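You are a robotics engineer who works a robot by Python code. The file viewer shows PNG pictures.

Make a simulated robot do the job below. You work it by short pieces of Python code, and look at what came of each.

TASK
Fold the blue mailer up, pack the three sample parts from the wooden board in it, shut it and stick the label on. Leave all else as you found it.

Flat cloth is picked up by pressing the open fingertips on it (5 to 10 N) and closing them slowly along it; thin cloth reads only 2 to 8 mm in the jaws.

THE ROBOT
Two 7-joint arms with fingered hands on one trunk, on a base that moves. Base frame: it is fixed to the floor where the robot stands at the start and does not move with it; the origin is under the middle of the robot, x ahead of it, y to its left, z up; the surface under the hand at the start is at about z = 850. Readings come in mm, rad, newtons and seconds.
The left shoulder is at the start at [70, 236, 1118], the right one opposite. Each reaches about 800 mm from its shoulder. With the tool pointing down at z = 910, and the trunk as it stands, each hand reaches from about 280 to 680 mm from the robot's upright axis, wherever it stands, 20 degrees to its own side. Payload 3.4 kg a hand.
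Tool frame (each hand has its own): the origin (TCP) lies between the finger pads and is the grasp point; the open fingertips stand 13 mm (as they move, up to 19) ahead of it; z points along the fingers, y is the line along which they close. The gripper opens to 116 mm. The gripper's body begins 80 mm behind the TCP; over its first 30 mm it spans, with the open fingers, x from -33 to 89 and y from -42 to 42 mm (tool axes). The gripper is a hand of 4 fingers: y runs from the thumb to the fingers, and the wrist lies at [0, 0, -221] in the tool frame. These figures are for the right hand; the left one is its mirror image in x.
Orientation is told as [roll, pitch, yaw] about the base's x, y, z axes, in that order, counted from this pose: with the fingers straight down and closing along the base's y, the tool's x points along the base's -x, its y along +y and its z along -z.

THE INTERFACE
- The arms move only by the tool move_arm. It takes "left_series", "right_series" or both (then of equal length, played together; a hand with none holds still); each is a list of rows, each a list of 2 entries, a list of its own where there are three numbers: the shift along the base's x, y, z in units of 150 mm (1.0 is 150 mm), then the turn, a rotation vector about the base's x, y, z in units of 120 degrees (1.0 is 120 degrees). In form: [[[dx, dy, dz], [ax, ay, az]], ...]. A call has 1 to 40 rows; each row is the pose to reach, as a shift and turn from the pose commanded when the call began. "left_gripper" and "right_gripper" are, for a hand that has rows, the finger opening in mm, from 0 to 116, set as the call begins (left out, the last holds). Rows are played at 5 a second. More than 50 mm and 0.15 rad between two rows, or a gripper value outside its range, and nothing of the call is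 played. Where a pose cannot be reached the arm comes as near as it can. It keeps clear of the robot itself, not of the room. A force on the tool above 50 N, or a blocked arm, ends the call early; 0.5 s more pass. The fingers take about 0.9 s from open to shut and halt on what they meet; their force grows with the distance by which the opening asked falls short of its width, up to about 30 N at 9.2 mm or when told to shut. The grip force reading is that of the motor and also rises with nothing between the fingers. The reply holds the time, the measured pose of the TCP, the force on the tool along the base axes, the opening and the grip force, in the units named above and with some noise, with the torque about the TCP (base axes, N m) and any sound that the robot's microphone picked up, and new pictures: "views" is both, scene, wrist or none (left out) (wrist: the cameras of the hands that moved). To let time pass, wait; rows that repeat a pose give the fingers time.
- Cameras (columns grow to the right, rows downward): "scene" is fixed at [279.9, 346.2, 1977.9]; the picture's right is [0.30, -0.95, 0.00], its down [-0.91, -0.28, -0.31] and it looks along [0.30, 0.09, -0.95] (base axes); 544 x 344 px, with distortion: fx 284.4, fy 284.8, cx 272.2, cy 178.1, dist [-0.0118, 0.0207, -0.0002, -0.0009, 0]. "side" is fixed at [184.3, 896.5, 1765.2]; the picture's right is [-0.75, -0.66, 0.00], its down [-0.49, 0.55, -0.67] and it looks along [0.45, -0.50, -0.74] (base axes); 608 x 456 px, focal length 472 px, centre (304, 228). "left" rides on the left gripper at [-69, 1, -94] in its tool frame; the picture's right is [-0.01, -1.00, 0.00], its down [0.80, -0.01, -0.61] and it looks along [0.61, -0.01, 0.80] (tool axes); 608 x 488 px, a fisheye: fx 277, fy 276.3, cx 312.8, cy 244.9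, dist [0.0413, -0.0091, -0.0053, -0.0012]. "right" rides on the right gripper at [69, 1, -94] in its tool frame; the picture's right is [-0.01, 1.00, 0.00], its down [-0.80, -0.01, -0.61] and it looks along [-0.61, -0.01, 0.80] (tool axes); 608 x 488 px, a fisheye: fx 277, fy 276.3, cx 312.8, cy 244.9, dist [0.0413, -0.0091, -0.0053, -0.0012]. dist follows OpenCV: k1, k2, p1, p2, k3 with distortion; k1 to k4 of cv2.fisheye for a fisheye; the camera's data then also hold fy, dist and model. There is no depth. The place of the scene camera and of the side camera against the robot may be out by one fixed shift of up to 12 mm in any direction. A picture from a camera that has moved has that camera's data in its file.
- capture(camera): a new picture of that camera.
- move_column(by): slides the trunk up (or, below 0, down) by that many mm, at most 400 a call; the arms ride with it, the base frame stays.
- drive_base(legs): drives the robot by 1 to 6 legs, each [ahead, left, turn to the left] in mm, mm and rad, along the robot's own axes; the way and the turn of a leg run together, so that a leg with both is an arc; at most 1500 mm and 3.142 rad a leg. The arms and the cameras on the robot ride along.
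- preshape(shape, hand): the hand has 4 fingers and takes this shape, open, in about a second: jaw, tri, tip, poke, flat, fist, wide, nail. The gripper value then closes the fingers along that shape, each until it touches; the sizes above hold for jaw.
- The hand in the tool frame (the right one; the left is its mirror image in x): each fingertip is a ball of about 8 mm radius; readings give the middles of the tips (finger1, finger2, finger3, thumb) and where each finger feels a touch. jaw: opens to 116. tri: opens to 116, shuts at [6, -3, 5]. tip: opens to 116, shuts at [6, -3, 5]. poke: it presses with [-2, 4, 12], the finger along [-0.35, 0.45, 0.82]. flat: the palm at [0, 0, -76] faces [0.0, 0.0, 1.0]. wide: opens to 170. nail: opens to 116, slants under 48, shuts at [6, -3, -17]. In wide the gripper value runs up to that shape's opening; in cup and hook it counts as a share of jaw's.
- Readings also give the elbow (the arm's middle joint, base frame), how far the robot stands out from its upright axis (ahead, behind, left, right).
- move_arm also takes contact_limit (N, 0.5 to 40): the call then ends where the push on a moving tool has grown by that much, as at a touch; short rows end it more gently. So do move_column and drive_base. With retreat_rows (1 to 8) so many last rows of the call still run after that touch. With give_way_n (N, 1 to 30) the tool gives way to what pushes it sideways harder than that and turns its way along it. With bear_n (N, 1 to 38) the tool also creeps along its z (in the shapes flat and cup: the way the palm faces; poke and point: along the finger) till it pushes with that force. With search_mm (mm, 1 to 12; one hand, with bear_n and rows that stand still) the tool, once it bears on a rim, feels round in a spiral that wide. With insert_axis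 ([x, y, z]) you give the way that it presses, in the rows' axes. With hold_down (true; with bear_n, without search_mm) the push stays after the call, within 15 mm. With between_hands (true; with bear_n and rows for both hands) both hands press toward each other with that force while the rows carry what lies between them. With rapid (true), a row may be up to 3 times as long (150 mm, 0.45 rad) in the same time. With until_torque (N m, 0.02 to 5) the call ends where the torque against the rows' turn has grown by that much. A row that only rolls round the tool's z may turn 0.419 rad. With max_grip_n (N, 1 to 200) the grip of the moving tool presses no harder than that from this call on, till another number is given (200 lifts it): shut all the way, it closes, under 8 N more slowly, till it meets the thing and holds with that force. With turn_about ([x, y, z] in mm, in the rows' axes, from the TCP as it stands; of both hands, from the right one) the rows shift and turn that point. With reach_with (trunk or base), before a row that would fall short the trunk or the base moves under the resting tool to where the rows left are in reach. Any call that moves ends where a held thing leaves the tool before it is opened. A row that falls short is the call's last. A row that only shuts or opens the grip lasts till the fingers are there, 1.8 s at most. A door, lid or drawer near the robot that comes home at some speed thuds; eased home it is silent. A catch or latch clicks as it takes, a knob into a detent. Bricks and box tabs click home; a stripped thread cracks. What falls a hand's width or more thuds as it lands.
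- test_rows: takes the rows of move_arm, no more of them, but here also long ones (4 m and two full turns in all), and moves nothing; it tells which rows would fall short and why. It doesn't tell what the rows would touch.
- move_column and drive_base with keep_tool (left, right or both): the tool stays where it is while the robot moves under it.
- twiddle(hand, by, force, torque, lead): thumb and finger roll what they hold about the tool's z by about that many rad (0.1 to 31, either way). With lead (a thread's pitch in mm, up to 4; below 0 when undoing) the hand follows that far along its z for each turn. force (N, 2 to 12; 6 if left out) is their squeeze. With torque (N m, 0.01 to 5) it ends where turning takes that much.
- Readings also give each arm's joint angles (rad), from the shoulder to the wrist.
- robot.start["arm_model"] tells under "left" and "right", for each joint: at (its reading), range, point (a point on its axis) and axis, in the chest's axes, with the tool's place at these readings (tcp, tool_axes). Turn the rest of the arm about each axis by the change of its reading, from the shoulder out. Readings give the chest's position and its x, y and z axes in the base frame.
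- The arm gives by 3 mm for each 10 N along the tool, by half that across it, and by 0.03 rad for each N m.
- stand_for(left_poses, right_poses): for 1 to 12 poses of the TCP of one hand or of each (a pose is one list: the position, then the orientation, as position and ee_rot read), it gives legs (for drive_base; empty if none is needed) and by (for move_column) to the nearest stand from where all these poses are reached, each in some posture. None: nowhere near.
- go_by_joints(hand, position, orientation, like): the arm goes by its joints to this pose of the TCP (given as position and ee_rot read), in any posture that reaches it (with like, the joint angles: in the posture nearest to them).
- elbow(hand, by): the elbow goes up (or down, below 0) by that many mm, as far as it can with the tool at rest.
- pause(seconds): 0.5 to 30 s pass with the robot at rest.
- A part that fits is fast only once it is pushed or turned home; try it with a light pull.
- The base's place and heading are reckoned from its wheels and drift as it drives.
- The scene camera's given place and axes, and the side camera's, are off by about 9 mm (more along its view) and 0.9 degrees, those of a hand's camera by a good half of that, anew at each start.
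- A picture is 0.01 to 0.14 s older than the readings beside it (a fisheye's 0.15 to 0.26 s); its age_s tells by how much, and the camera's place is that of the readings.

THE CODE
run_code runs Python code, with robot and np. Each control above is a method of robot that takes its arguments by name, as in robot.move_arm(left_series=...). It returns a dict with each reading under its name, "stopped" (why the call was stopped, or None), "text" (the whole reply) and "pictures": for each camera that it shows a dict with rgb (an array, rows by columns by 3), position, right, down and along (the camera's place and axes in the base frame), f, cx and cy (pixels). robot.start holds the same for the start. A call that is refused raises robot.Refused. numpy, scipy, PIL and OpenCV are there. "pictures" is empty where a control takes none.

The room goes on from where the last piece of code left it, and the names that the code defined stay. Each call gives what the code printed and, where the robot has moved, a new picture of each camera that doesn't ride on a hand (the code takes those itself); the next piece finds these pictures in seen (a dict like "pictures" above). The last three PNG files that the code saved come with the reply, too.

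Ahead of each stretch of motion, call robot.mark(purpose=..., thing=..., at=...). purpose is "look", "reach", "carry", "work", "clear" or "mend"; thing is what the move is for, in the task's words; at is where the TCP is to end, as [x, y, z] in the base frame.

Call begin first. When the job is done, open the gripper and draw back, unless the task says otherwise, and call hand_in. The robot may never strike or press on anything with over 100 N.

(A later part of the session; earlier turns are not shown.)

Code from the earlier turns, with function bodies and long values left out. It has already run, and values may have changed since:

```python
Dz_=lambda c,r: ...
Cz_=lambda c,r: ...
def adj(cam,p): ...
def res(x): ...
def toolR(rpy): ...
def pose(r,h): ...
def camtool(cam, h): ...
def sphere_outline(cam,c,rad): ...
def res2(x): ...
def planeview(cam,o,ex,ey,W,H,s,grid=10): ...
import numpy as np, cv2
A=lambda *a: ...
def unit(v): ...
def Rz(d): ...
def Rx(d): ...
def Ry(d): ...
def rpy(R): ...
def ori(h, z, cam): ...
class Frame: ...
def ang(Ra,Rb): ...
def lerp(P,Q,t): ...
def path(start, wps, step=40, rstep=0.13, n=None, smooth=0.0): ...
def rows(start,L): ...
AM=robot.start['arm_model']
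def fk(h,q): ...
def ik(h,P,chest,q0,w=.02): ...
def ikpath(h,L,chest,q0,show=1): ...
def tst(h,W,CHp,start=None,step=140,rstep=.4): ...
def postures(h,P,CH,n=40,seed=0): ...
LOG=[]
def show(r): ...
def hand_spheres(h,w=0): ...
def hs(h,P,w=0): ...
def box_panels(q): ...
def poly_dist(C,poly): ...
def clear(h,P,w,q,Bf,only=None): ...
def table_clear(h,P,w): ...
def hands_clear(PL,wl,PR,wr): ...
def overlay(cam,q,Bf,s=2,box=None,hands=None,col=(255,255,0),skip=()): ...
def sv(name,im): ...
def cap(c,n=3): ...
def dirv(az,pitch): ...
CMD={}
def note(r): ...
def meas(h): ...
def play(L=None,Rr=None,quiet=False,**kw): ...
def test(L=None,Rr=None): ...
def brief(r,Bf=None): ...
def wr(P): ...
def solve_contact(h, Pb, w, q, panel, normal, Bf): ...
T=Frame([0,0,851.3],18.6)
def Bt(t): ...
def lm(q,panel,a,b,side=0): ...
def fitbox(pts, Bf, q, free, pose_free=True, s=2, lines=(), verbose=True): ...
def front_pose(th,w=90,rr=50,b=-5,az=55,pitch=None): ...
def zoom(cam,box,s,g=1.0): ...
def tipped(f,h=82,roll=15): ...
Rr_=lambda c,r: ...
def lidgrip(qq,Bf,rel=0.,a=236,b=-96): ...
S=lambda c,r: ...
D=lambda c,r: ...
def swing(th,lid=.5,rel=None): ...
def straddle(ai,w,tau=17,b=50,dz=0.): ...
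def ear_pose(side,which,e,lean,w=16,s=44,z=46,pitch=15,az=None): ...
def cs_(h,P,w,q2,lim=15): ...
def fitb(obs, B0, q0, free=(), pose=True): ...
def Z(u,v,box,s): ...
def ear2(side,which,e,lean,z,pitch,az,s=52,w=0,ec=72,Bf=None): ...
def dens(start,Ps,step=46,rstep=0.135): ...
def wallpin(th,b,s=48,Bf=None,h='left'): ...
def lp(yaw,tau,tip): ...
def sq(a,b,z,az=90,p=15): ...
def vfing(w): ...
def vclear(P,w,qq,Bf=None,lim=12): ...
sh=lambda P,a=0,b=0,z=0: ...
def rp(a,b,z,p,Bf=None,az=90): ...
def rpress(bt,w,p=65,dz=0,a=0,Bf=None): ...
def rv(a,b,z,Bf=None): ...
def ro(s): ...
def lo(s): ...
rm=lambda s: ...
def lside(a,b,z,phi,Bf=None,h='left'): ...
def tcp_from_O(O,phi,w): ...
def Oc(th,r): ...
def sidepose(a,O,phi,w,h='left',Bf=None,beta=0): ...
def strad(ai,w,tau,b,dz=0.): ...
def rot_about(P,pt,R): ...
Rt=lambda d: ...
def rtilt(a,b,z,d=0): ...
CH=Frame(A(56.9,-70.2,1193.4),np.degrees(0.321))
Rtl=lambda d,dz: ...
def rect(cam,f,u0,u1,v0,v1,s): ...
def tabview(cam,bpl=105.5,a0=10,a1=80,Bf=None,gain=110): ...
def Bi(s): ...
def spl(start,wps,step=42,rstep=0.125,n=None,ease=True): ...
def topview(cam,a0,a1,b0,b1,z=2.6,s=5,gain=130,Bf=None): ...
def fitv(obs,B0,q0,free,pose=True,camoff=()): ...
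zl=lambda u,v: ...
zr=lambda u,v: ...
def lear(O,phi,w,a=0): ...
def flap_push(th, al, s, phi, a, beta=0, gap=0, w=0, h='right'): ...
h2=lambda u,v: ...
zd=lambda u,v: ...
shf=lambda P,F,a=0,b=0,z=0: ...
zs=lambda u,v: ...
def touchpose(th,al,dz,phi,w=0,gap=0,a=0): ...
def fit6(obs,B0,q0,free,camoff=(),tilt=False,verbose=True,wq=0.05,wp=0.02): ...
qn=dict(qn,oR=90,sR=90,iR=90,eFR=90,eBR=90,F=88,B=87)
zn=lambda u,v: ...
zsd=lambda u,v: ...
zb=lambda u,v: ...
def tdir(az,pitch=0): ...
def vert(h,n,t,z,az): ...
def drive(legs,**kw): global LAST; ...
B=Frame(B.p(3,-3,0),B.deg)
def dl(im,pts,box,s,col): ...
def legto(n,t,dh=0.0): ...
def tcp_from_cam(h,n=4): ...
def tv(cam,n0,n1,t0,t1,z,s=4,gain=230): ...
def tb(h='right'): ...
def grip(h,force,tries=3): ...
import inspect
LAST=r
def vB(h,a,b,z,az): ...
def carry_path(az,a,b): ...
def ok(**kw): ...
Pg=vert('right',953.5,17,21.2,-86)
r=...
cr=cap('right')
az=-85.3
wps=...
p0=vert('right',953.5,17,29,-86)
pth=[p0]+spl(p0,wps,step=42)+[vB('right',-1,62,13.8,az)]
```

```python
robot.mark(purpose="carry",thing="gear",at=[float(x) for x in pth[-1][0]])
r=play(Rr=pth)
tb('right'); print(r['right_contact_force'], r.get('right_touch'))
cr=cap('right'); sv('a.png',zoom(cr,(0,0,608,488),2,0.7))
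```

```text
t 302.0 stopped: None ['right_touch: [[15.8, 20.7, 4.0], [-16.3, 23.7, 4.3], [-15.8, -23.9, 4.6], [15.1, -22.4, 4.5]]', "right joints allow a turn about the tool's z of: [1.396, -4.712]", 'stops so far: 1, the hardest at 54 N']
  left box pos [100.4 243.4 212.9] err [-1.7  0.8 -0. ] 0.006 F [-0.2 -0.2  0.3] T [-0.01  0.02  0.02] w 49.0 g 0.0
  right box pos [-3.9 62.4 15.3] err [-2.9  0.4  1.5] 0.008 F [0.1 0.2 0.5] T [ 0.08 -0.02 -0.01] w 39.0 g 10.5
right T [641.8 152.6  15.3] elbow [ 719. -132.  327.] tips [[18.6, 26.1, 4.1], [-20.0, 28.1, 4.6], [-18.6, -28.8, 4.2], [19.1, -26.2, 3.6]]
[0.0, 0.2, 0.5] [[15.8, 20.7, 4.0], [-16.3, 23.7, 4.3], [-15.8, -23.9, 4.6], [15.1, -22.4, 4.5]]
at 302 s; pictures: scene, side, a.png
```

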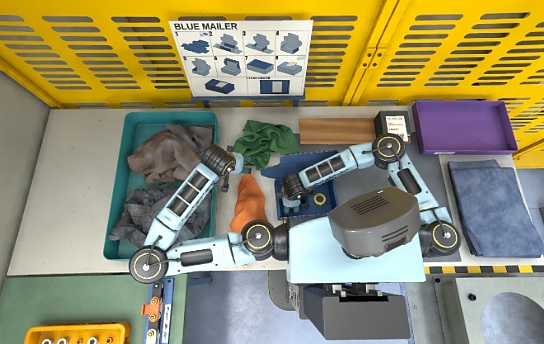

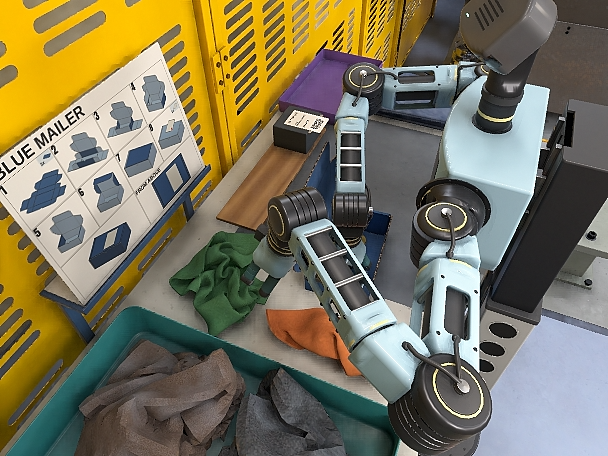

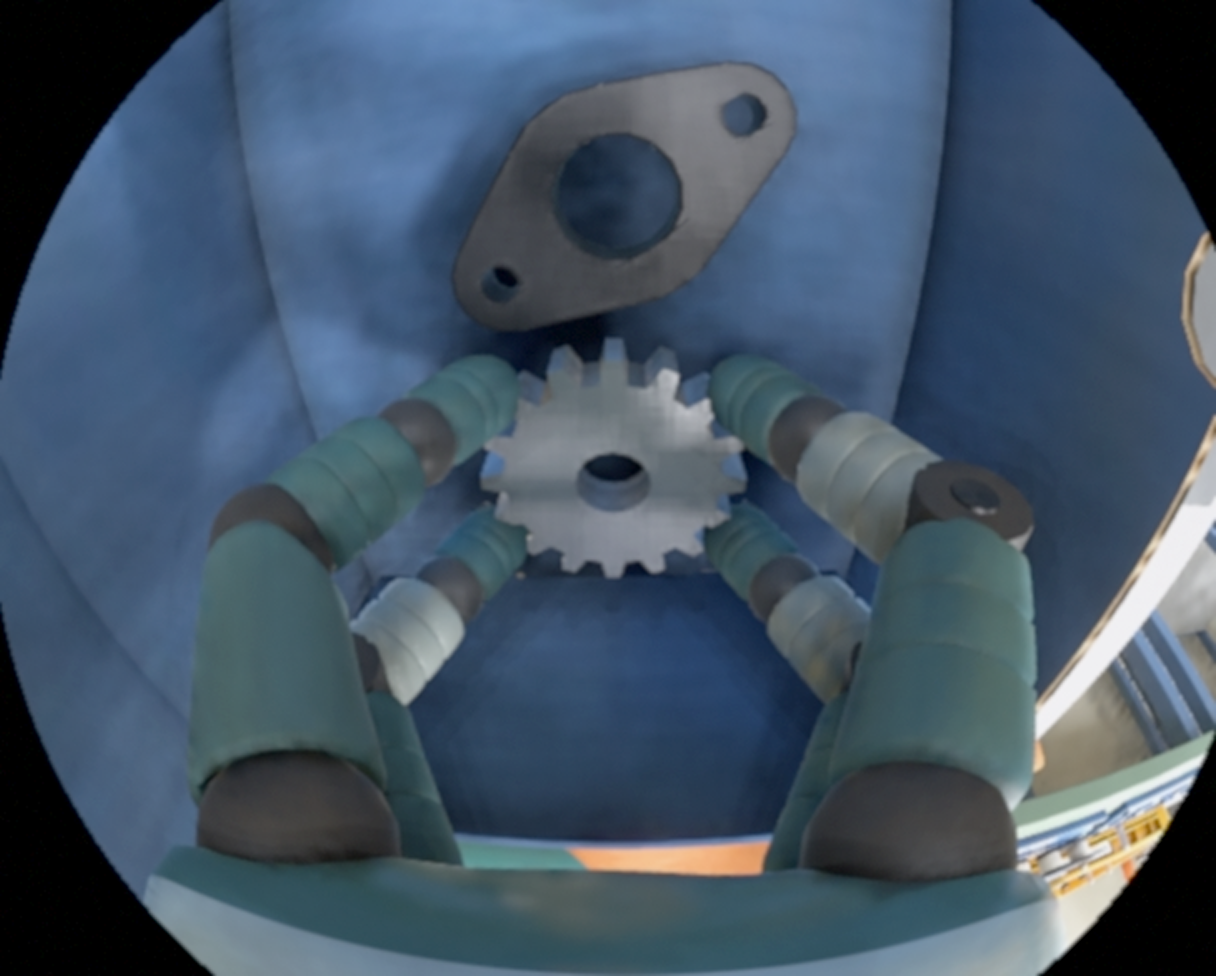

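```python
print(qn)
bp=box_panels(qn)
for k in ('F','B','lid','tuck','dL','dR','iL','sL'): print(k,np.round(bp[k],1).tolist())
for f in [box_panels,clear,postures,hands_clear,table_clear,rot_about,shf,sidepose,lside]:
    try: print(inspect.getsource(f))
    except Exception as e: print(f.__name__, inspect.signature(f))
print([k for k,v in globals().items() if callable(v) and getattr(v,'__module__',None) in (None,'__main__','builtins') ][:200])
print(T.inv(CMD['left'][0]), T.R.T@CMD['left'][1])
```

```text
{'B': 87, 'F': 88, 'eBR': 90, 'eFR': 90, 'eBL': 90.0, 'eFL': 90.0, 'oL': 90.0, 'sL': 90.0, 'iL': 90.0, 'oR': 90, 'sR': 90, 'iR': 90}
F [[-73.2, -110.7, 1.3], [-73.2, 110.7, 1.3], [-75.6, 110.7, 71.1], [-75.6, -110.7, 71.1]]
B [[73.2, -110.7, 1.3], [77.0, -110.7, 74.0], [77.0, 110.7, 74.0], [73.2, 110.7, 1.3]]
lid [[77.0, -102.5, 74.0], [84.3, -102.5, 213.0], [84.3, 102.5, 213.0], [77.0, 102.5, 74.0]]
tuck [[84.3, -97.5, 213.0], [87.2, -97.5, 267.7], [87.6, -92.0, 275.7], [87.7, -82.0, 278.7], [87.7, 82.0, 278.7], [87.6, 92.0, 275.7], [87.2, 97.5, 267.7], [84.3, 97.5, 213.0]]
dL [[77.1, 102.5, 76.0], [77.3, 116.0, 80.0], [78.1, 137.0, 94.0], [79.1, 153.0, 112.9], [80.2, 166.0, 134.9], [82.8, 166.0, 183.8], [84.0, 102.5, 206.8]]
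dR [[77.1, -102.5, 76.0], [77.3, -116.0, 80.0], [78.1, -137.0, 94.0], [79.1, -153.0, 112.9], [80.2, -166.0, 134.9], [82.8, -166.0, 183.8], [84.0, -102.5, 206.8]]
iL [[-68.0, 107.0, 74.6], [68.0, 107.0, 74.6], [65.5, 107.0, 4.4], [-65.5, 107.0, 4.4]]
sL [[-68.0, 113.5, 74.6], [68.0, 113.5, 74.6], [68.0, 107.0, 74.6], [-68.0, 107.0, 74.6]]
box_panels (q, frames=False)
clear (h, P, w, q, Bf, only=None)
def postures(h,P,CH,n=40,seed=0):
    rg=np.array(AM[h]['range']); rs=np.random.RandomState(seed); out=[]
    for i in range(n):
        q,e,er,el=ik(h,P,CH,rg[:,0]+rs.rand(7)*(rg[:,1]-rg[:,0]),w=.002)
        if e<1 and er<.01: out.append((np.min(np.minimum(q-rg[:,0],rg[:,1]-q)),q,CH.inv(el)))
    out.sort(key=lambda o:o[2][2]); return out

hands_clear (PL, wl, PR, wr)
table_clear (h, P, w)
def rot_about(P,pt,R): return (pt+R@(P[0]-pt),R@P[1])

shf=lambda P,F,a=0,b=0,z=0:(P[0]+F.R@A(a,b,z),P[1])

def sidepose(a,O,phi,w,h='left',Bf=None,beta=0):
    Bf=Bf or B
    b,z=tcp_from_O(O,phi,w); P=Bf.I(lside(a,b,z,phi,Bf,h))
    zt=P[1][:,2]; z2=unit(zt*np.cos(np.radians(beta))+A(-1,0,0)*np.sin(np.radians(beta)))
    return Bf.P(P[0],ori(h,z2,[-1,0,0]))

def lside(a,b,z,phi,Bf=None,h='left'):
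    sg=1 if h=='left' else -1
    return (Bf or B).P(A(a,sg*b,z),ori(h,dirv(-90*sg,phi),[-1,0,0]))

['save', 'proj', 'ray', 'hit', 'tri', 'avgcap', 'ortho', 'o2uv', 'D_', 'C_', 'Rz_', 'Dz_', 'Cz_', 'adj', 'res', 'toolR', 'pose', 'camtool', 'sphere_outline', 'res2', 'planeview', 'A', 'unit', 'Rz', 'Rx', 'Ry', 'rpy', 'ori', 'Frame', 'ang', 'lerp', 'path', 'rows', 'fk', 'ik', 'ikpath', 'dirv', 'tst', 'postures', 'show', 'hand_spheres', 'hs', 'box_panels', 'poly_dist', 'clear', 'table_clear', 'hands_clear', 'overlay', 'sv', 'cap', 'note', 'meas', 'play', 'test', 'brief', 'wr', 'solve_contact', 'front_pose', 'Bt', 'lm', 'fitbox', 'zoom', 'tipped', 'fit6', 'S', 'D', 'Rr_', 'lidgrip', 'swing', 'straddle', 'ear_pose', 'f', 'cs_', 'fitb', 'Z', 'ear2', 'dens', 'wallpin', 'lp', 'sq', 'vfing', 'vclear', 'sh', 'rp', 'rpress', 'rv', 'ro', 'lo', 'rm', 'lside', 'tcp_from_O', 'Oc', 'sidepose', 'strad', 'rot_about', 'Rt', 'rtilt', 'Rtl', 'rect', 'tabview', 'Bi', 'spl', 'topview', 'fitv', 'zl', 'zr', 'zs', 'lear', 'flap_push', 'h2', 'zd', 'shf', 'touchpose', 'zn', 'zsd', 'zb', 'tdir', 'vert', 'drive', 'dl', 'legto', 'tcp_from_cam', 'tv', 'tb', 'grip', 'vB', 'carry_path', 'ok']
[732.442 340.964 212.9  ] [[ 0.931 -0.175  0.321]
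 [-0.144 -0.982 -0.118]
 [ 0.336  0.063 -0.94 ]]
at 302 s; pictures: none, as the robot has not moved
```

```python
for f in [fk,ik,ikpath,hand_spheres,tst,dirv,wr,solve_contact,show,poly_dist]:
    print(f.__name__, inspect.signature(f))
print(np.round(hand_spheres('right',0),1) if True else '')
print({h:np.round(AM[h]['range'],2).tolist() for h in AM})
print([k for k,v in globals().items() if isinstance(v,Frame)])
print(CH.o,CH.deg)
o=box_panels(qn,frames=True); print(type(o), len(o)); 
try: print(o[1]['lid'])
except Exception as e: print(e, o['lid'])
```

```text
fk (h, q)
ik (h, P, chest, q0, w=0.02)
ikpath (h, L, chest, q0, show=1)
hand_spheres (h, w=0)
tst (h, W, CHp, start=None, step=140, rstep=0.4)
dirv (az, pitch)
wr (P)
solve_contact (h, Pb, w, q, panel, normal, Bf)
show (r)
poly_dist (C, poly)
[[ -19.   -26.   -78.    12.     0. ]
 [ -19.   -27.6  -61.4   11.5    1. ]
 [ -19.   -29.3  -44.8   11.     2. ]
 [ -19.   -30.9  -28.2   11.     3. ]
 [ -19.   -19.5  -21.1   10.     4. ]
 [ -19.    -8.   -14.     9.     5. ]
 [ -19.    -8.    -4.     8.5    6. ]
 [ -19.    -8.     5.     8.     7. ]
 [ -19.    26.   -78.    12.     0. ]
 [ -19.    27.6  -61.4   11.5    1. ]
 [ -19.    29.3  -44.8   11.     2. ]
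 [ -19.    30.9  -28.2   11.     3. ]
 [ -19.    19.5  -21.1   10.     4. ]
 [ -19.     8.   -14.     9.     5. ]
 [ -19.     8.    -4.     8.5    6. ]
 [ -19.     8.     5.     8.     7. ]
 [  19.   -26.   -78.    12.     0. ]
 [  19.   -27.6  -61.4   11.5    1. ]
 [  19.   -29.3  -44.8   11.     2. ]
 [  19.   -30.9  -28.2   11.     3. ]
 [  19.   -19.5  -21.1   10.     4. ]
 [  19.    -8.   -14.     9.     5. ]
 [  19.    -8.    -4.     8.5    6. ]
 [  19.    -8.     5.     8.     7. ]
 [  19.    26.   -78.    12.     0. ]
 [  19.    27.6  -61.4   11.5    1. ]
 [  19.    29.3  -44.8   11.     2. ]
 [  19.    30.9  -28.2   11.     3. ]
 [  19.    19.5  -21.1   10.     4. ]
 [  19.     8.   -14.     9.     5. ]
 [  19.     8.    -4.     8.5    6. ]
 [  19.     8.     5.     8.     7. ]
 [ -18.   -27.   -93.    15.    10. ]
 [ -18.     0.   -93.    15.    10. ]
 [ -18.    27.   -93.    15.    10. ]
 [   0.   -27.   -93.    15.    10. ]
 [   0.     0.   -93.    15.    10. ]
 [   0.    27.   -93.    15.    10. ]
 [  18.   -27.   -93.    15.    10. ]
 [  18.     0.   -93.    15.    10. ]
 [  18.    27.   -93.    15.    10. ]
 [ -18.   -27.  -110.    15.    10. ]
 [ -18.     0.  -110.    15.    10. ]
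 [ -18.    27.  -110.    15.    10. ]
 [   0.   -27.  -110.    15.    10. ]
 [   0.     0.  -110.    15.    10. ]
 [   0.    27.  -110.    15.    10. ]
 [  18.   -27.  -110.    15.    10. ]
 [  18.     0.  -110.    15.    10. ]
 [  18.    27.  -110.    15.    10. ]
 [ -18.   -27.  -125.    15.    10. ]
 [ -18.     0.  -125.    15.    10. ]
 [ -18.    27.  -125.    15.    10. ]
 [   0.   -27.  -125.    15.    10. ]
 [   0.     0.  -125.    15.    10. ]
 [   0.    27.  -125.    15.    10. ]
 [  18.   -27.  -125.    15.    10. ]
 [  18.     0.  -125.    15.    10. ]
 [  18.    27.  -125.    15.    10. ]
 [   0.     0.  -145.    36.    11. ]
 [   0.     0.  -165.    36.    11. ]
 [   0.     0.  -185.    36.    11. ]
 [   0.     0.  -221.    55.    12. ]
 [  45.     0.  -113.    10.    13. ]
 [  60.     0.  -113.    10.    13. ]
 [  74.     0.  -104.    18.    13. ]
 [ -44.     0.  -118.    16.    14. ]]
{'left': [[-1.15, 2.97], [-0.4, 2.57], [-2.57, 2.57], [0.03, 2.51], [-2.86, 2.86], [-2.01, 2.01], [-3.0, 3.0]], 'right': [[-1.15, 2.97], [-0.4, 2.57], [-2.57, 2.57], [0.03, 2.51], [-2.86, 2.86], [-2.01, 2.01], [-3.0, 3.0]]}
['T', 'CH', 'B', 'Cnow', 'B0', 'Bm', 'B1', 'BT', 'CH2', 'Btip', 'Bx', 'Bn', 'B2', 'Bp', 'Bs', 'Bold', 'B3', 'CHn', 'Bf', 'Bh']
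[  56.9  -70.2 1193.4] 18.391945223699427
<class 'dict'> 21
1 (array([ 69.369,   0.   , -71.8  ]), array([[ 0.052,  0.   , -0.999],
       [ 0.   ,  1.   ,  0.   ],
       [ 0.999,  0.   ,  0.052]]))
at 302 s; pictures: none, as the robot has not moved
```

```python
HG=A(77,0,74); bh=A(0,1,0)
def em(lam):
    l=np.radians(lam); return A(-np.cos(l),0,np.sin(l)),A(-np.sin(l),0,-np.cos(l))
def SG(h): return 1 if h=='left' else -1
def flap_pose(h,lam,phi,s0=104,d0=38,psi=28,back=0,Bf=None,dz=0):
    e,m=em(lam); sg=SG(h); f=np.radians(phi); u=np.cos(f)*sg*bh+np.sin(f)*m; p=np.radians(psi)
    z=-(np.cos(p)*e+np.sin(p)*u)
    return (Bf or B).P(HG+sg*102.5*bh+s0*e+d0*u-back*z+A(0,0,dz),ori(h,z,u*np.cos(p)-e*np.sin(p)))
def tuck_pose(h,lam,tau,b0=80,r0=33,pi=0,cam=1,back=0,Bf=None):
    e,m=em(lam); sg=SG(h); t=np.radians(tau); rho=np.cos(t)*e+np.sin(t)*m; p=np.radians(pi)
    z=-sg*bh*np.cos(p)-rho*np.sin(p)
    return (Bf or B).P(HG+139.2*e+r0*rho+sg*b0*bh-back*z,ori(h,z,cam*(rho*np.cos(p)-sg*bh*np.sin(p))))
def qq(lam,tau=0,phi=0,phiR=None):
    q_=dict(qn); q_.update(lid=180-q_['B']-lam,tuck=tau,dL=phi,dR=phi if phiR is None else phiR); return q_
def chest(n,t,z=1196,dh=0): 
    p=T.p(n,t,0); return Frame(A(p[0],p[1],z),18.6+dh)
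def run_ik(h,L,C,q0,every=3):
    q=np.array(q0,float); rg=np.array(AM[h]['range'])
    for i,P in enumerate(L):
        q,e,er,el=ik(h,P,C,q)
        mg=np.minimum(q-rg[:,0],rg[:,1]-q)
        if i%every==0 or i==len(L)-1 or e>2 or er>.02: print(i,T.inv(P[0]).round(0),'e %.0f %.2f'%(e,er),q.round(2),'mg %.2f j%d'%(mg.min(),mg.argmin()+1),'el',T.inv(el).round(0))
    return q
qL=LAST['left_joint angles']; qR=LAST['right_joint angles']
for C,nm in [(chest(388,20),'here'),(chest(150,55),'back')]:
  for cam,pi in [(1,0),(-1,18)]:
    print(nm,cam)
    for tau in (0,75):
        P=tuck_pose('left',93,tau,cam=cam,pi=pi); o=postures('left',P,C,14)
        print('  tau',tau,cs_('left',P,2,qq(93,tau),8),len(o))
        for x in sorted(o,key=lambda x:-x[0])[:3]: print('     %.2f'%x[0],x[1].round(2),x[2].round(0))
```

```text
here 1
  tau 0 {'lid': (6.3, 5), 'tuck': (-1.3, 5)} 11
     0.30 [-0.3   2.09 -0.32  2.21 -2.53 -1.11 -0.87] [130. 476. 115.]
     0.30 [-0.07  0.24  0.43  2.22 -1.16  1.68 -2.42] [  76.  312. -263.]
     0.30 [-0.08  0.26  0.42  2.22 -1.15  1.67 -2.43] [  74.  317. -262.]
  tau 75 {'lid': (5.6, 5), 'tuck': (-1.3, 5), 'dL': (7.4, 10)} 5
     0.22 [-0.35  0.44  0.42  2.29  2.13 -1.49 -0.79] [   9.  361. -237.]
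     0.22 [ 1.52  1.76 -1.99  2.29 -0.05  0.95  1.45] [ 40. 508.  -9.]
     0.07 [ 0.03  1.88 -0.65  2.29 -2.79 -1.   -2.07] [ 87. 500.  68.]
here -1
  tau 0 {'lid': (6.8, 7), 'tuck': (-1.3, 5)} 10
     0.23 [ 0.34  1.84 -0.56  2.28 -0.09  0.88 -0.1 ] [ 71. 502.  63.]
     0.23 [-0.26  1.05  0.36  2.28 -0.88  1.21  0.61] [  61.  477. -129.]
     0.23 [-0.06  0.69  0.34  2.28 -1.12  1.5   0.8 ] [  83.  417. -205.]
  tau 75 {'lid': (6.0, 7), 'tuck': (-1.3, 5)} 0
back 1
  tau 0 {'lid': (6.3, 5), 'tuck': (-1.3, 5)} 12
     0.53 [ 0.76  0.4  -0.21  1.15  1.99 -1.48  0.35] [ 264.  335. -163.]
     0.26 [ 0.76  0.16  0.15  1.15 -1.51  1.69 -2.74] [ 273.  282. -176.]
     0.26 [ 0.75  0.24  0.03  1.15 -1.39  1.62 -2.75] [ 269.  300. -174.]
  tau 75 {'lid': (5.6, 5), 'tuck': (-1.3, 5), 'dL': (7.4, 10)} 11
     0.93 [ 1.2   0.92 -1.41  1.34 -0.09  1.08  1.68] [245. 435. -62.]
     0.91 [ 1.05  0.89 -1.18  1.34 -0.25  1.1   1.78] [240. 431. -85.]
     0.56 [ 0.59  0.42 -0.16  1.34  1.99 -1.45 -0.94] [ 232.  342. -192.]
back -1
  tau 0 {'lid': (6.8, 7), 'tuck': (-1.3, 5)} 12
     0.83 [ 1.35  0.81 -1.32  1.2  -0.53  1.18  0.23] [272. 414. -36.]
     0.68 [ 1.06  0.69 -0.78  1.2  -0.94  1.33  0.41] [273. 393. -90.]
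     0.66 [ 1.04  0.67 -0.72  1.2  -0.98  1.35  0.42] [274. 389. -95.]
  tau 75 {'lid': (6.0, 7), 'tuck': (-1.3, 5)} 11
     0.79 [ 1.31  1.13 -1.56  1.72 -0.01  0.59 -1.5 ] [205. 470. -35.]
     0.79 [ 0.61  0.94 -0.63  1.72 -0.8   0.73 -0.95] [ 186.  445. -130.]
     0.79 [ 0.55  0.89 -0.55  1.72 -0.89  0.77 -0.9 ] [ 185.  438. -142.]
at 302 s; pictures: none, as the robot has not moved
```

```python
def seq_flap(h,psi=28,lam_end=42):
    L=[flap_pose(h,93,0,psi=psi,back=45),flap_pose(h,93,0,psi=psi)]
    L+=[flap_pose(h,93,f,psi=psi) for f in np.linspace(12,95,8)]
    L+=[flap_pose(h,l,95,psi=psi) for l in np.linspace(86,lam_end,7)]
    L+=[flap_pose(h,lam_end,95,psi=psi,back=40)]
    return L
for n_,z_ in [(150,1196),(130,1196)]:
    C=chest(n_,55,z_)
    print('==',n_,z_)
    run_ik('left',seq_flap('left'),C,[1.5,1.0,-1.4,1.3,-1.2,1.2,0.3],every=4)
    run_ik('right',seq_flap('right'),C,[1.5,0.8,-1.6,1.3,-1.4,1.3,0.8],every=4)
for tau in (30,35,40):
  for psi in (22,28,33):
    print(tau,psi,[cs_('left',flap_pose('left',93,f,psi=psi),2,qq(93,tau,f),12) for f in (95,)],cs_('left',flap_pose('left',42,95,psi=psi),16,qq(42,tau,90),10))
```

```text
== 150 1196
0 [722. 259. 218.] e 0 0.00 [ 1.63  0.75 -1.45  1.15 -1.14  1.54  0.53] mg 0.47 j6 el [437. 454. 363.]
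4 [700. 229. 179.] e 0 0.00 [ 1.63  0.94 -1.55  1.69 -1.43  1.18  1.45] mg 0.82 j6 el [401. 494. 357.]
8 [687. 201. 180.] e 0 0.00 [ 1.71  0.79 -1.63  1.88 -1.84  1.36  2.67] mg 0.33 j7 el [429. 463. 375.]
12 [650. 190. 160.] e 0 0.00 [ 1.06  0.75 -1.19  2.25 -2.67  1.71  2.98] mg 0.02 j7 el [414. 456. 248.]
13 [640. 189. 151.] e 4 0.05 [ 0.96  0.77 -1.19  2.32 -2.84  1.69  2.98] mg 0.02 j5 el [400. 461. 232.]
14 [631. 189. 140.] e 14 0.17 [ 0.98  0.83 -1.23  2.36 -2.84  1.64  2.98] mg 0.02 j5 el [393. 472. 240.]
15 [623. 188. 128.] e 25 0.29 [ 1.    0.87 -1.27  2.38 -2.84  1.59  2.98] mg 0.02 j5 el [388. 482. 247.]
16 [617. 187. 115.] e 36 0.42 [ 1.03  0.91 -1.31  2.4  -2.84  1.54  2.98] mg 0.02 j5 el [383. 489. 255.]
17 [579. 183. 125.] e 40 0.43 [ 1.01  0.88 -1.29  2.49 -2.84  1.68  2.98] mg 0.02 j5 el [387. 482. 248.]
0 [748. -63. 218.] e 0 0.00 [ 1.63  0.38 -1.42  0.79 -1.18  1.61  0.39] mg 0.40 j6 el [ 481. -259.  365.]
4 [722. -37. 179.] e 0 0.00 [ 1.6   0.66 -1.52  1.47 -1.41  1.21  1.35] mg 0.80 j6 el [ 451. -327.  354.]
8 [704. -12. 180.] e 0 0.00 [ 1.71  0.54 -1.64  1.7  -1.81  1.31  2.57] mg 0.43 j7 el [ 464. -299.  379.]
12 [667.  -8. 160.] e 0 0.00 [ 1.24  0.58 -1.36  2.1  -2.61  1.59  2.98] mg 0.02 j7 el [ 450. -309.  271.]
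14 [647.  -9. 140.] e 11 0.14 [ 1.12  0.65 -1.38  2.22 -2.84  1.55  2.98] mg 0.02 j5 el [ 431. -325.  246.]
15 [640. -10. 128.] e 21 0.27 [ 1.14  0.69 -1.42  2.25 -2.84  1.5   2.98] mg 0.02 j5 el [ 427. -334.  253.]
16 [634. -10. 115.] e 31 0.39 [ 1.17  0.72 -1.46  2.26 -2.84  1.45  2.98] mg 0.02 j5 el [ 425. -342.  259.]
17 [595. -12. 125.] e 35 0.40 [ 1.13  0.75 -1.43  2.41 -2.84  1.57  2.98] mg 0.02 j5 el [ 418. -347.  255.]
== 130 1196
0 [722. 259. 218.] e 0 0.00 [ 1.64  0.66 -1.45  0.99 -1.15  1.57  0.47] mg 0.44 j6 el [430. 434. 365.]
4 [700. 229. 179.] e 0 0.00 [ 1.63  0.88 -1.55  1.58 -1.41  1.19  1.4 ] mg 0.82 j6 el [393. 482. 357.]
8 [687. 201. 180.] e 0 0.00 [ 1.72  0.74 -1.65  1.79 -1.83  1.34  2.62] mg 0.38 j7 el [416. 454. 377.]
12 [650. 190. 160.] e 0 0.00 [ 1.12  0.74 -1.23  2.18 -2.64  1.65  2.98] mg 0.02 j7 el [400. 454. 259.]
13 [640. 189. 151.] e 3 0.03 [ 0.99  0.76 -1.21  2.25 -2.84  1.65  2.98] mg 0.02 j5 el [385. 457. 236.]
14 [631. 189. 140.] e 13 0.15 [ 1.01  0.81 -1.25  2.29 -2.84  1.6   2.98] mg 0.02 j5 el [379. 469. 243.]
15 [623. 188. 128.] e 23 0.28 [ 1.04  0.85 -1.29  2.32 -2.84  1.54  2.98] mg 0.02 j5 el [374. 478. 250.]
16 [617. 187. 115.] e 33 0.41 [ 1.06  0.89 -1.34  2.33 -2.84  1.49  2.98] mg 0.02 j5 el [370. 485. 257.]
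17 [579. 183. 125.] e 37 0.42 [ 1.02  0.91 -1.29  2.47 -2.84  1.61  2.98] mg 0.02 j5 el [364. 488. 253.]
0 [748. -63. 218.] e 0 0.00 [ 1.65  0.22 -1.42  0.48 -1.19  1.67  0.25] mg 0.34 j6 el [ 469. -215.  371.]
4 [722. -37. 179.] e 0 0.00 [ 1.6   0.6  -1.51  1.35 -1.4   1.22  1.29] mg 0.79 j6 el [ 439. -313.  353.]
8 [704. -12. 180.] e 0 0.00 [ 1.71  0.5  -1.64  1.6  -1.79  1.29  2.51] mg 0.49 j7 el [ 448. -289.  379.]
12 [667.  -8. 160.] e 0 0.00 [ 1.3   0.57 -1.41  2.03 -2.57  1.53  2.98] mg 0.02 j7 el [ 435. -307.  284.]
14 [647.  -9. 140.] e 10 0.13 [ 1.14  0.64 -1.39  2.16 -2.84  1.5   2.98] mg 0.02 j5 el [ 415. -322.  250.]
15 [640. -10. 128.] e 19 0.25 [ 1.16  0.68 -1.43  2.18 -2.84  1.45  2.98] mg 0.02 j5 el [ 411. -331.  257.]
16 [634. -10. 115.] e 29 0.38 [ 1.18  0.71 -1.47  2.2  -2.84  1.41  2.98] mg 0.02 j5 el [ 408. -339.  262.]
17 [595. -12. 125.] e 32 0.39 [ 1.15  0.74 -1.44  2.34 -2.84  1.52  2.98] mg 0.02 j5 el [ 401. -346.  258.]
30 22 [{'lid': (8.4, 7), 'tuck': (4.4, 10), 'dL': (-1.3, 5)}] {'lid': (7.8, 7), 'tuck': (4.4, 10), 'dL': (0.3, 5)}
30 28 [{'lid': (8.7, 7), 'dL': (-1.3, 5)}] {'lid': (8.1, 7), 'dL': (0.3, 5)}
30 33 [{'lid': (9.2, 7), 'dL': (-1.3, 5)}] {'lid': (8.6, 7), 'dL': (0.3, 5)}
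35 22 [{'lid': (8.4, 7), 'tuck': (-0.0, 0), 'dL': (-1.3, 5)}] {'lid': (7.8, 7), 'tuck': (-0.1, 0), 'dL': (0.3, 5)}
35 28 [{'lid': (8.7, 7), 'tuck': (7.6, 0), 'dL': (-1.3, 5)}] {'lid': (8.1, 7), 'tuck': (7.6, 0), 'dL': (0.3, 5)}
35 33 [{'lid': (9.2, 7), 'dL': (-1.3, 5)}] {'lid': (8.6, 7), 'dL': (0.3, 5)}
40 22 [{'lid': (8.4, 7), 'tuck': (-5.6, 0), 'dL': (-1.3, 5)}] {'lid': (7.8, 7), 'tuck': (-5.6, 0), 'dL': (0.3, 5)}
40 28 [{'lid': (8.7, 7), 'tuck': (1.9, 0), 'dL': (-1.3, 5)}] {'lid': (8.1, 7), 'tuck': (1.9, 0), 'dL': (0.3, 5)}
40 33 [{'lid': (9.2, 7), 'tuck': (8.8, 0), 'dL': (-1.3, 5)}] {'lid': (8.6, 7), 'tuck': (8.8, 0), 'dL': (0.3, 5)}
at 302 s; pictures: none, as the robot has not moved
```

```python
def flap_pose(h,lam,phi,s0=104,d0=38,psi=30,back=0,Bf=None,dz=0,cam=-1):
    e,m=em(lam); sg=SG(h); f=np.radians(phi); u=np.cos(f)*sg*bh+np.sin(f)*m; p=np.radians(psi)
    z=-(np.cos(p)*e+np.sin(p)*u)
    return (Bf or B).P(HG+sg*102.5*bh+s0*e+d0*u-back*z+A(0,0,dz),ori(h,z,cam*(u*np.cos(p)-e*np.sin(p))))
for n_,z_ in [(150,1196),(135,1150)]:
    C=chest(n_,55,z_)
    print('==',n_,z_)
    run_ik('left',seq_flap('left',30),C,[1.6,.75,-1.45,1.15,-1.14,1.5,-2.6],every=4)
    run_ik('right',seq_flap('right',30),C,[1.6,0.4,-1.4,.8,-1.2,1.6,-2.7],every=4)
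for tau in (30,35,40):
  for psi in (28,33):
    out={}
    for f in range(0,100,10):
        for bk,w in ((0,2),(0,24),(40,24)):
            if bk and f not in (0,90): continue
            for k,v in cs_('left',flap_pose('left',93,f,psi=psi,back=bk),w,qq(93,tau,f),15).items():
                if k=='tuck': out[(bk,w)]=min(out.get((bk,w),(99,)),v+(f,))
    print(tau,psi,out)
```

```text
== 150 1196
0 [722. 260. 217.] e 0 0.00 [ 1.61  0.76 -1.44  1.15 -1.12  1.53 -2.63] mg 0.38 j7 el [434. 458. 359.]
4 [700. 229. 179.] e 0 0.00 [ 1.61  0.97 -1.53  1.71 -1.44  1.15 -1.7 ] mg 0.80 j4 el [396. 498. 353.]
8 [687. 201. 180.] e 0 0.00 [ 1.69  0.8  -1.61  1.92 -1.89  1.36 -0.45] mg 0.60 j4 el [427. 466. 370.]
12 [650. 190. 160.] e 0 0.00 [ 1.63  0.79 -1.77  2.27 -2.48  1.51  0.18] mg 0.25 j4 el [430. 463. 354.]
16 [617. 187. 115.] e 3 0.02 [ 1.89  0.17 -2.55  2.29 -2.84  1.82  1.13] mg 0.02 j3 el [483. 320. 408.]
17 [578. 182. 124.] e 0 0.00 [ 1.86  0.14 -2.53  2.4  -2.84  1.96  1.17] mg 0.02 j5 el [486. 312. 402.]
0 [749. -65. 217.] e 0 0.00 [ 1.61  0.4  -1.38  0.8  -1.18  1.61 -2.76] mg 0.24 j7 el [ 480. -263.  360.]
4 [722. -37. 179.] e 0 0.00 [ 1.56  0.68 -1.47  1.5  -1.44  1.19 -1.79] mg 0.82 j6 el [ 448. -333.  346.]
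8 [704. -12. 180.] e 0 0.00 [ 1.67  0.56 -1.59  1.73 -1.88  1.33 -0.55] mg 0.68 j6 el [ 463. -303.  368.]
12 [667.  -8. 160.] e 0 0.00 [ 1.62  0.59 -1.75  2.12 -2.47  1.43  0.11] mg 0.39 j5 el [ 461. -310.  352.]
16 [634. -10. 115.] e 1 0.01 [ 1.94 -0.01 -2.55  2.19 -2.84  1.67  1.15] mg 0.02 j5 el [ 480. -164.  422.]
17 [594. -12. 124.] e 0 0.00 [ 1.94 -0.03 -2.52  2.31 -2.82  1.8   1.18] mg 0.05 j5 el [ 480. -158.  422.]
== 135 1150
0 [722. 260. 217.] e 0 0.00 [ 1.7   0.66 -1.42  0.97 -1.11  1.64 -2.65] mg 0.35 j7 el [433. 434. 335.]
4 [700. 229. 179.] e 0 0.00 [ 1.69  0.9  -1.51  1.6  -1.37  1.24 -1.73] mg 0.76 j6 el [392. 487. 325.]
8 [687. 201. 180.] e 0 0.00 [ 1.81  0.76 -1.62  1.82 -1.77  1.39 -0.52] mg 0.61 j6 el [415. 457. 350.]
12 [650. 190. 160.] e 0 0.00 [ 1.78  0.78 -1.76  2.22 -2.32  1.49  0.12] mg 0.29 j4 el [413. 461. 340.]
16 [617. 187. 115.] e 0 0.00 [ 2.02  0.28 -2.5   2.36 -2.84  1.74  1.03] mg 0.02 j5 el [453. 348. 396.]
17 [578. 182. 124.] e 0 0.00 [ 2.01  0.25 -2.45  2.47 -2.79  1.87  1.05] mg 0.05 j4 el [455. 340. 395.]
0 [749. -65. 217.] e 0 0.00 [ 1.72  0.21 -1.38  0.43 -1.18  1.74 -2.88] mg 0.12 j7 el [ 472. -212.  344.]
4 [722. -37. 179.] e 0 0.00 [ 1.65  0.62 -1.45  1.38 -1.37  1.28 -1.83] mg 0.73 j6 el [ 440. -318.  321.]
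8 [704. -12. 180.] e 0 0.00 [ 1.78  0.52 -1.59  1.63 -1.76  1.35 -0.62] mg 0.66 j6 el [ 449. -293.  350.]
12 [667.  -8. 160.] e 0 0.00 [ 1.76  0.58 -1.73  2.07 -2.31  1.4   0.05] mg 0.44 j4 el [ 443. -309.  341.]
16 [634. -10. 115.] e 0 0.00 [ 2.04  0.13 -2.46  2.24 -2.84  1.6   1.02] mg 0.02 j5 el [ 456. -200.  404.]
17 [594. -12. 124.] e 0 0.00 [ 2.05  0.12 -2.42  2.37 -2.8   1.72  1.04] mg 0.06 j5 el [ 455. -196.  407.]
30 28 {}
30 33 {}
35 28 {(0, 2): (9.8, 0, 90), (0, 24): (9.8, 0, 90), (40, 24): (11.6, 3, 90)}
35 33 {}
40 28 {(0, 2): (4.1, 0, 90), (0, 24): (4.1, 0, 90), (40, 24): (6.2, 3, 90)}
40 33 {(0, 2): (11.0, 0, 90), (0, 24): (11.0, 0, 90), (40, 24): (12.0, 3, 90)}
at 302 s; pictures: none, as the robot has not moved
```

```python
def swivel_family(h,P,C,q0,n=25):
    o=postures(h,P,C,n)
    o=[x for x in o if x[1][5]>0 and x[1][4]<0]
    return o
import time; t0=time.time()
for n_,z_ in [(150,1196),(150,1120),(140,1060),(160,1060)]:
    C=chest(n_,55,z_); print('==',n_,z_)
    for h,q0 in (('left',[1.6,.75,-1.45,1.15,-1.14,1.5,-2.6]),('right',[1.6,0.4,-1.4,.8,-1.2,1.6,-2.7])):
        L=[flap_pose(h,93,0,back=30),flap_pose(h,93,0)]+[flap_pose(h,93,f) for f in (24,48,72,95)]+[flap_pose(h,l,95) for l in (85,77,69,62,55,48)]
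        q=np.array(q0); rg=np.array(AM[h]['range']); s=''
        for i,P in enumerate(L):
            q,e,er,el=ik(h,P,C,q); mg=np.minimum(q-rg[:,0],rg[:,1]-q)
            if i in (0,1,8,9,10,11): s+=' | %d e%.0f j%d %.2f el%s'%(i,e,mg.argmin()+1,mg.min(),T.inv(el).round(0)[1:].astype(int))
        print(h,s)
print(time.time()-t0)
```

```text
== 150 1196
left  | 0 e0 j7 0.38 el[457 354] | 1 e0 j7 0.39 el[454 344] | 8 e0 j4 0.22 el[464 344] | 9 e0 j5 0.07 el[461 332] | 10 e0 j5 0.02 el[422 389] | 11 e0 j5 0.02 el[356 422]
right  | 0 e0 j7 0.25 el[-263  353] | 1 e0 j7 0.27 el[-262  341] | 8 e0 j5 0.31 el[-312  339] | 9 e0 j5 0.09 el[-313  327] | 10 e0 j5 0.02 el[-279  383] | 11 e0 j5 0.02 el[-210  426]
== 150 1120
left  | 0 e0 j6 0.36 el[444 310] | 1 e0 j6 0.43 el[445 299] | 8 e0 j4 0.21 el[465 321] | 9 e0 j4 0.12 el[464 312] | 10 e0 j4 0.06 el[459 302] | 11 e0 j5 0.02 el[432 331]
right  | 0 e0 j7 0.26 el[-242  316] | 1 e0 j7 0.30 el[-248  302] | 8 e0 j4 0.36 el[-314  322] | 9 e0 j4 0.26 el[-315  312] | 10 e0 j5 0.15 el[-313  301] | 11 e0 j5 0.02 el[-288  330]
== 140 1060
left  | 0 e0 j6 0.23 el[411 281] | 1 e0 j6 0.30 el[418 268] | 8 e0 j4 0.29 el[462 299] | 9 e0 j4 0.18 el[464 293] | 10 e0 j4 0.09 el[462 285] | 11 e0 j4 0.03 el[455 276]
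right  | 0 e5 j7 0.10 el[-177  296] | 1 e0 j7 0.10 el[-169  285] | 8 e0 j4 0.44 el[-311  302] | 9 e0 j4 0.31 el[-316  295] | 10 e0 j4 0.22 el[-316  286] | 11 e0 j5 0.15 el[-311  276]
== 160 1060
left  | 0 e0 j6 0.25 el[435 276] | 1 e0 j6 0.33 el[440 264] | 8 e0 j4 0.22 el[465 299] | 9 e0 j4 0.11 el[466 293] | 10 e0 j4 0.02 el[462 286] | 11 e8 j4 0.02 el[443 275]
right  | 0 e0 j6 0.18 el[-225  287] | 1 e0 j6 0.26 el[-240  270] | 8 e0 j4 0.37 el[-314  303] | 9 e0 j4 0.25 el[-317  297] | 10 e0 j4 0.16 el[-315  289] | 11 e0 j4 0.10 el[-309  279]
6.959122657775879
at 302 s; pictures: none, as the robot has not moved
```

```python
az=-85.3
P0=vB('right',-1,62,14.3,az)
pth=[P0,vB('right',-1,62,20,az)]+spl(vB('right',-1,62,20,az),[vB('right',-1,61,75,az),vB('right',-8,52,112,az),vB('right',-22,35,135,az)],step=44)
print([ (i,cs_('right',P,54,qn,12)) for i,P in enumerate(pth) if cs_('right',P,54,qn,12)])
if ok(Rr=pth):
    robot.mark(purpose="clear",thing="gear",at=[float(x) for x in pth[-1][0]])
    r=play(Rr=pth,right_gripper=54)
    tb('right')
    cr=cap('right'); sv('a.png',overlay(cr,qn,B,2))
```

```text
[(0, {'base': (-1.3, 7), 'F': (9.8, 3)}), (1, {'base': (4.4, 7), 'F': (10.0, 3)})]
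6 rows: every row is in reach
t 304.4 stopped: None ["right joints allow a turn about the tool's z of: [1.047, -4.887]", 'stops so far: 1, the hardest at 54 N']
  left box pos [100.1 243.4 213.2] err [-1.9  0.7  0.3] 0.006 F [ 0.4 -0.1  0.6] T [ 0.02 -0.01  0.02] w 49.0 g 0.0
  right box pos [-21.4  38.  138.1] err [0.6 3.  3.1] 0.009 F [ 0.5  0.3 -0.3] T [-0.02  0.01 -0.01] w 54.4 g 0.1
right T [626.3 126.7 138.1] elbow [ 725. -163.  385.] tips [[18.7, 35.2, 3.9], [-19.0, 35.0, 3.8], [-18.9, -34.7, 4.2], [19.3, -35.4, 4.6]]
at 304 s; pictures: scene, side, a.png
```

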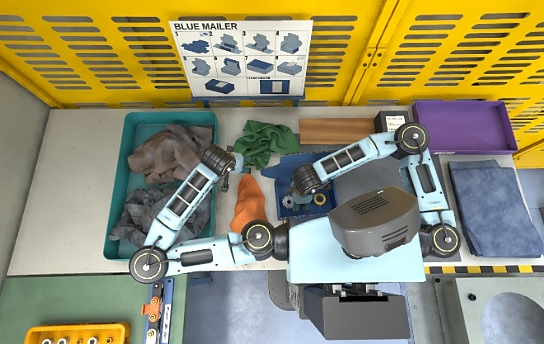

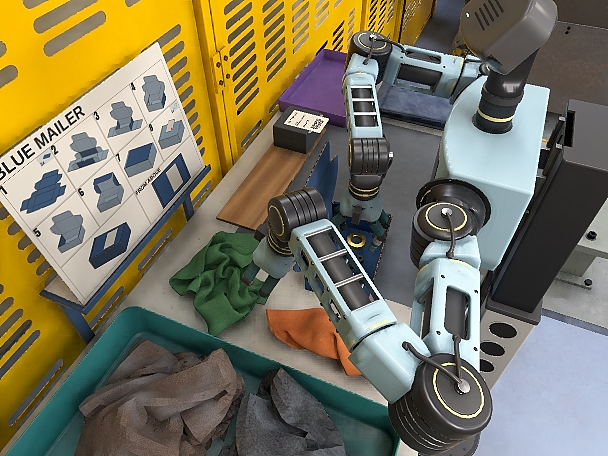

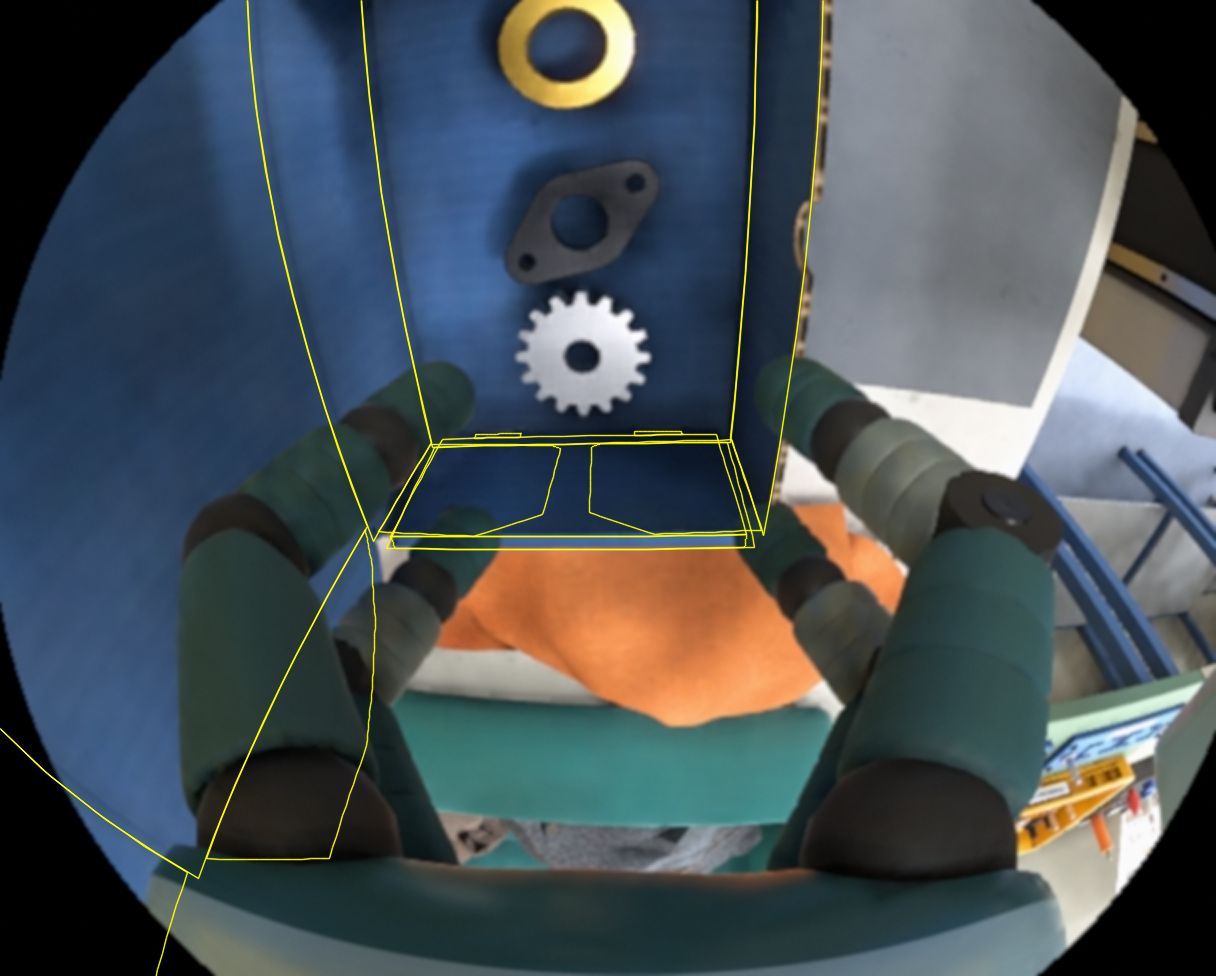

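```python
robot.mark(purpose="reach",thing="lid of the blue mailer (stand back to reach it)",at=[float(x) for x in CMD['right'][0]])
leg=legto(145,42); print(leg)
r=drive([leg],keep_tool='both')
if not r['stopped']:
    by=1122-r['chest position'][2]
    r=robot.move_column(by=float(by),keep_tool='both'); LAST=r; LOG.append(r); print(r['stopped'],r['chest position'])
for h in CMD: CMD[h]=meas(h); tb(h); print(LAST[h+'_joint angles'])
cr=cap('right'); cl=cap('left'); sv('a.png',overlay(cr,qn,B,2)); sv('b.png',overlay(cl,qn,B,2))
```

```text
[-242.67309052462633, 16.388635161230987, 0.0]
robot [140.  41.] -0.3
t 309.9 stopped: None ['stops so far: 1, the hardest at 54 N']
  left box pos [ 95.8 245.3 212.7] err [0. 0. 0.] 0.0 F [ 1.4 -0.2  0.5] T [0.02 0.   0.01] w 49.0 g 0.1
  right box pos [-24.5  38.  138.2] err [0. 0. 0.] 0.0 F [0.2 0.  0.3] T [-0.03 -0.01  0.02] w 54.4 g 0.1
None [123.1, 85.7, 1123.2]
left T [725.9 342.9 212.9] elbow [397. 475. 291.] tips [[-19.5, 32.8, 4.4], [18.6, 33.0, 4.5], [19.5, -32.7, 5.8], [-17.7, -33.4, 5.5]]
[1.623, 0.909, -1.159, 1.421, -1.669, 1.681, 1.902]
right T [623.7 126.3 138.3] elbow [ 472. -140.  328.] tips [[18.7, 35.2, 3.9], [-19.0, 35.0, 3.8], [-18.9, -34.7, 4.2], [19.3, -35.4, 4.6]]
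[1.782, -0.103, -1.566, 1.045, -1.382, 1.658, 1.079]
at 312 s; pictures: scene, side, a.png, b.png
```

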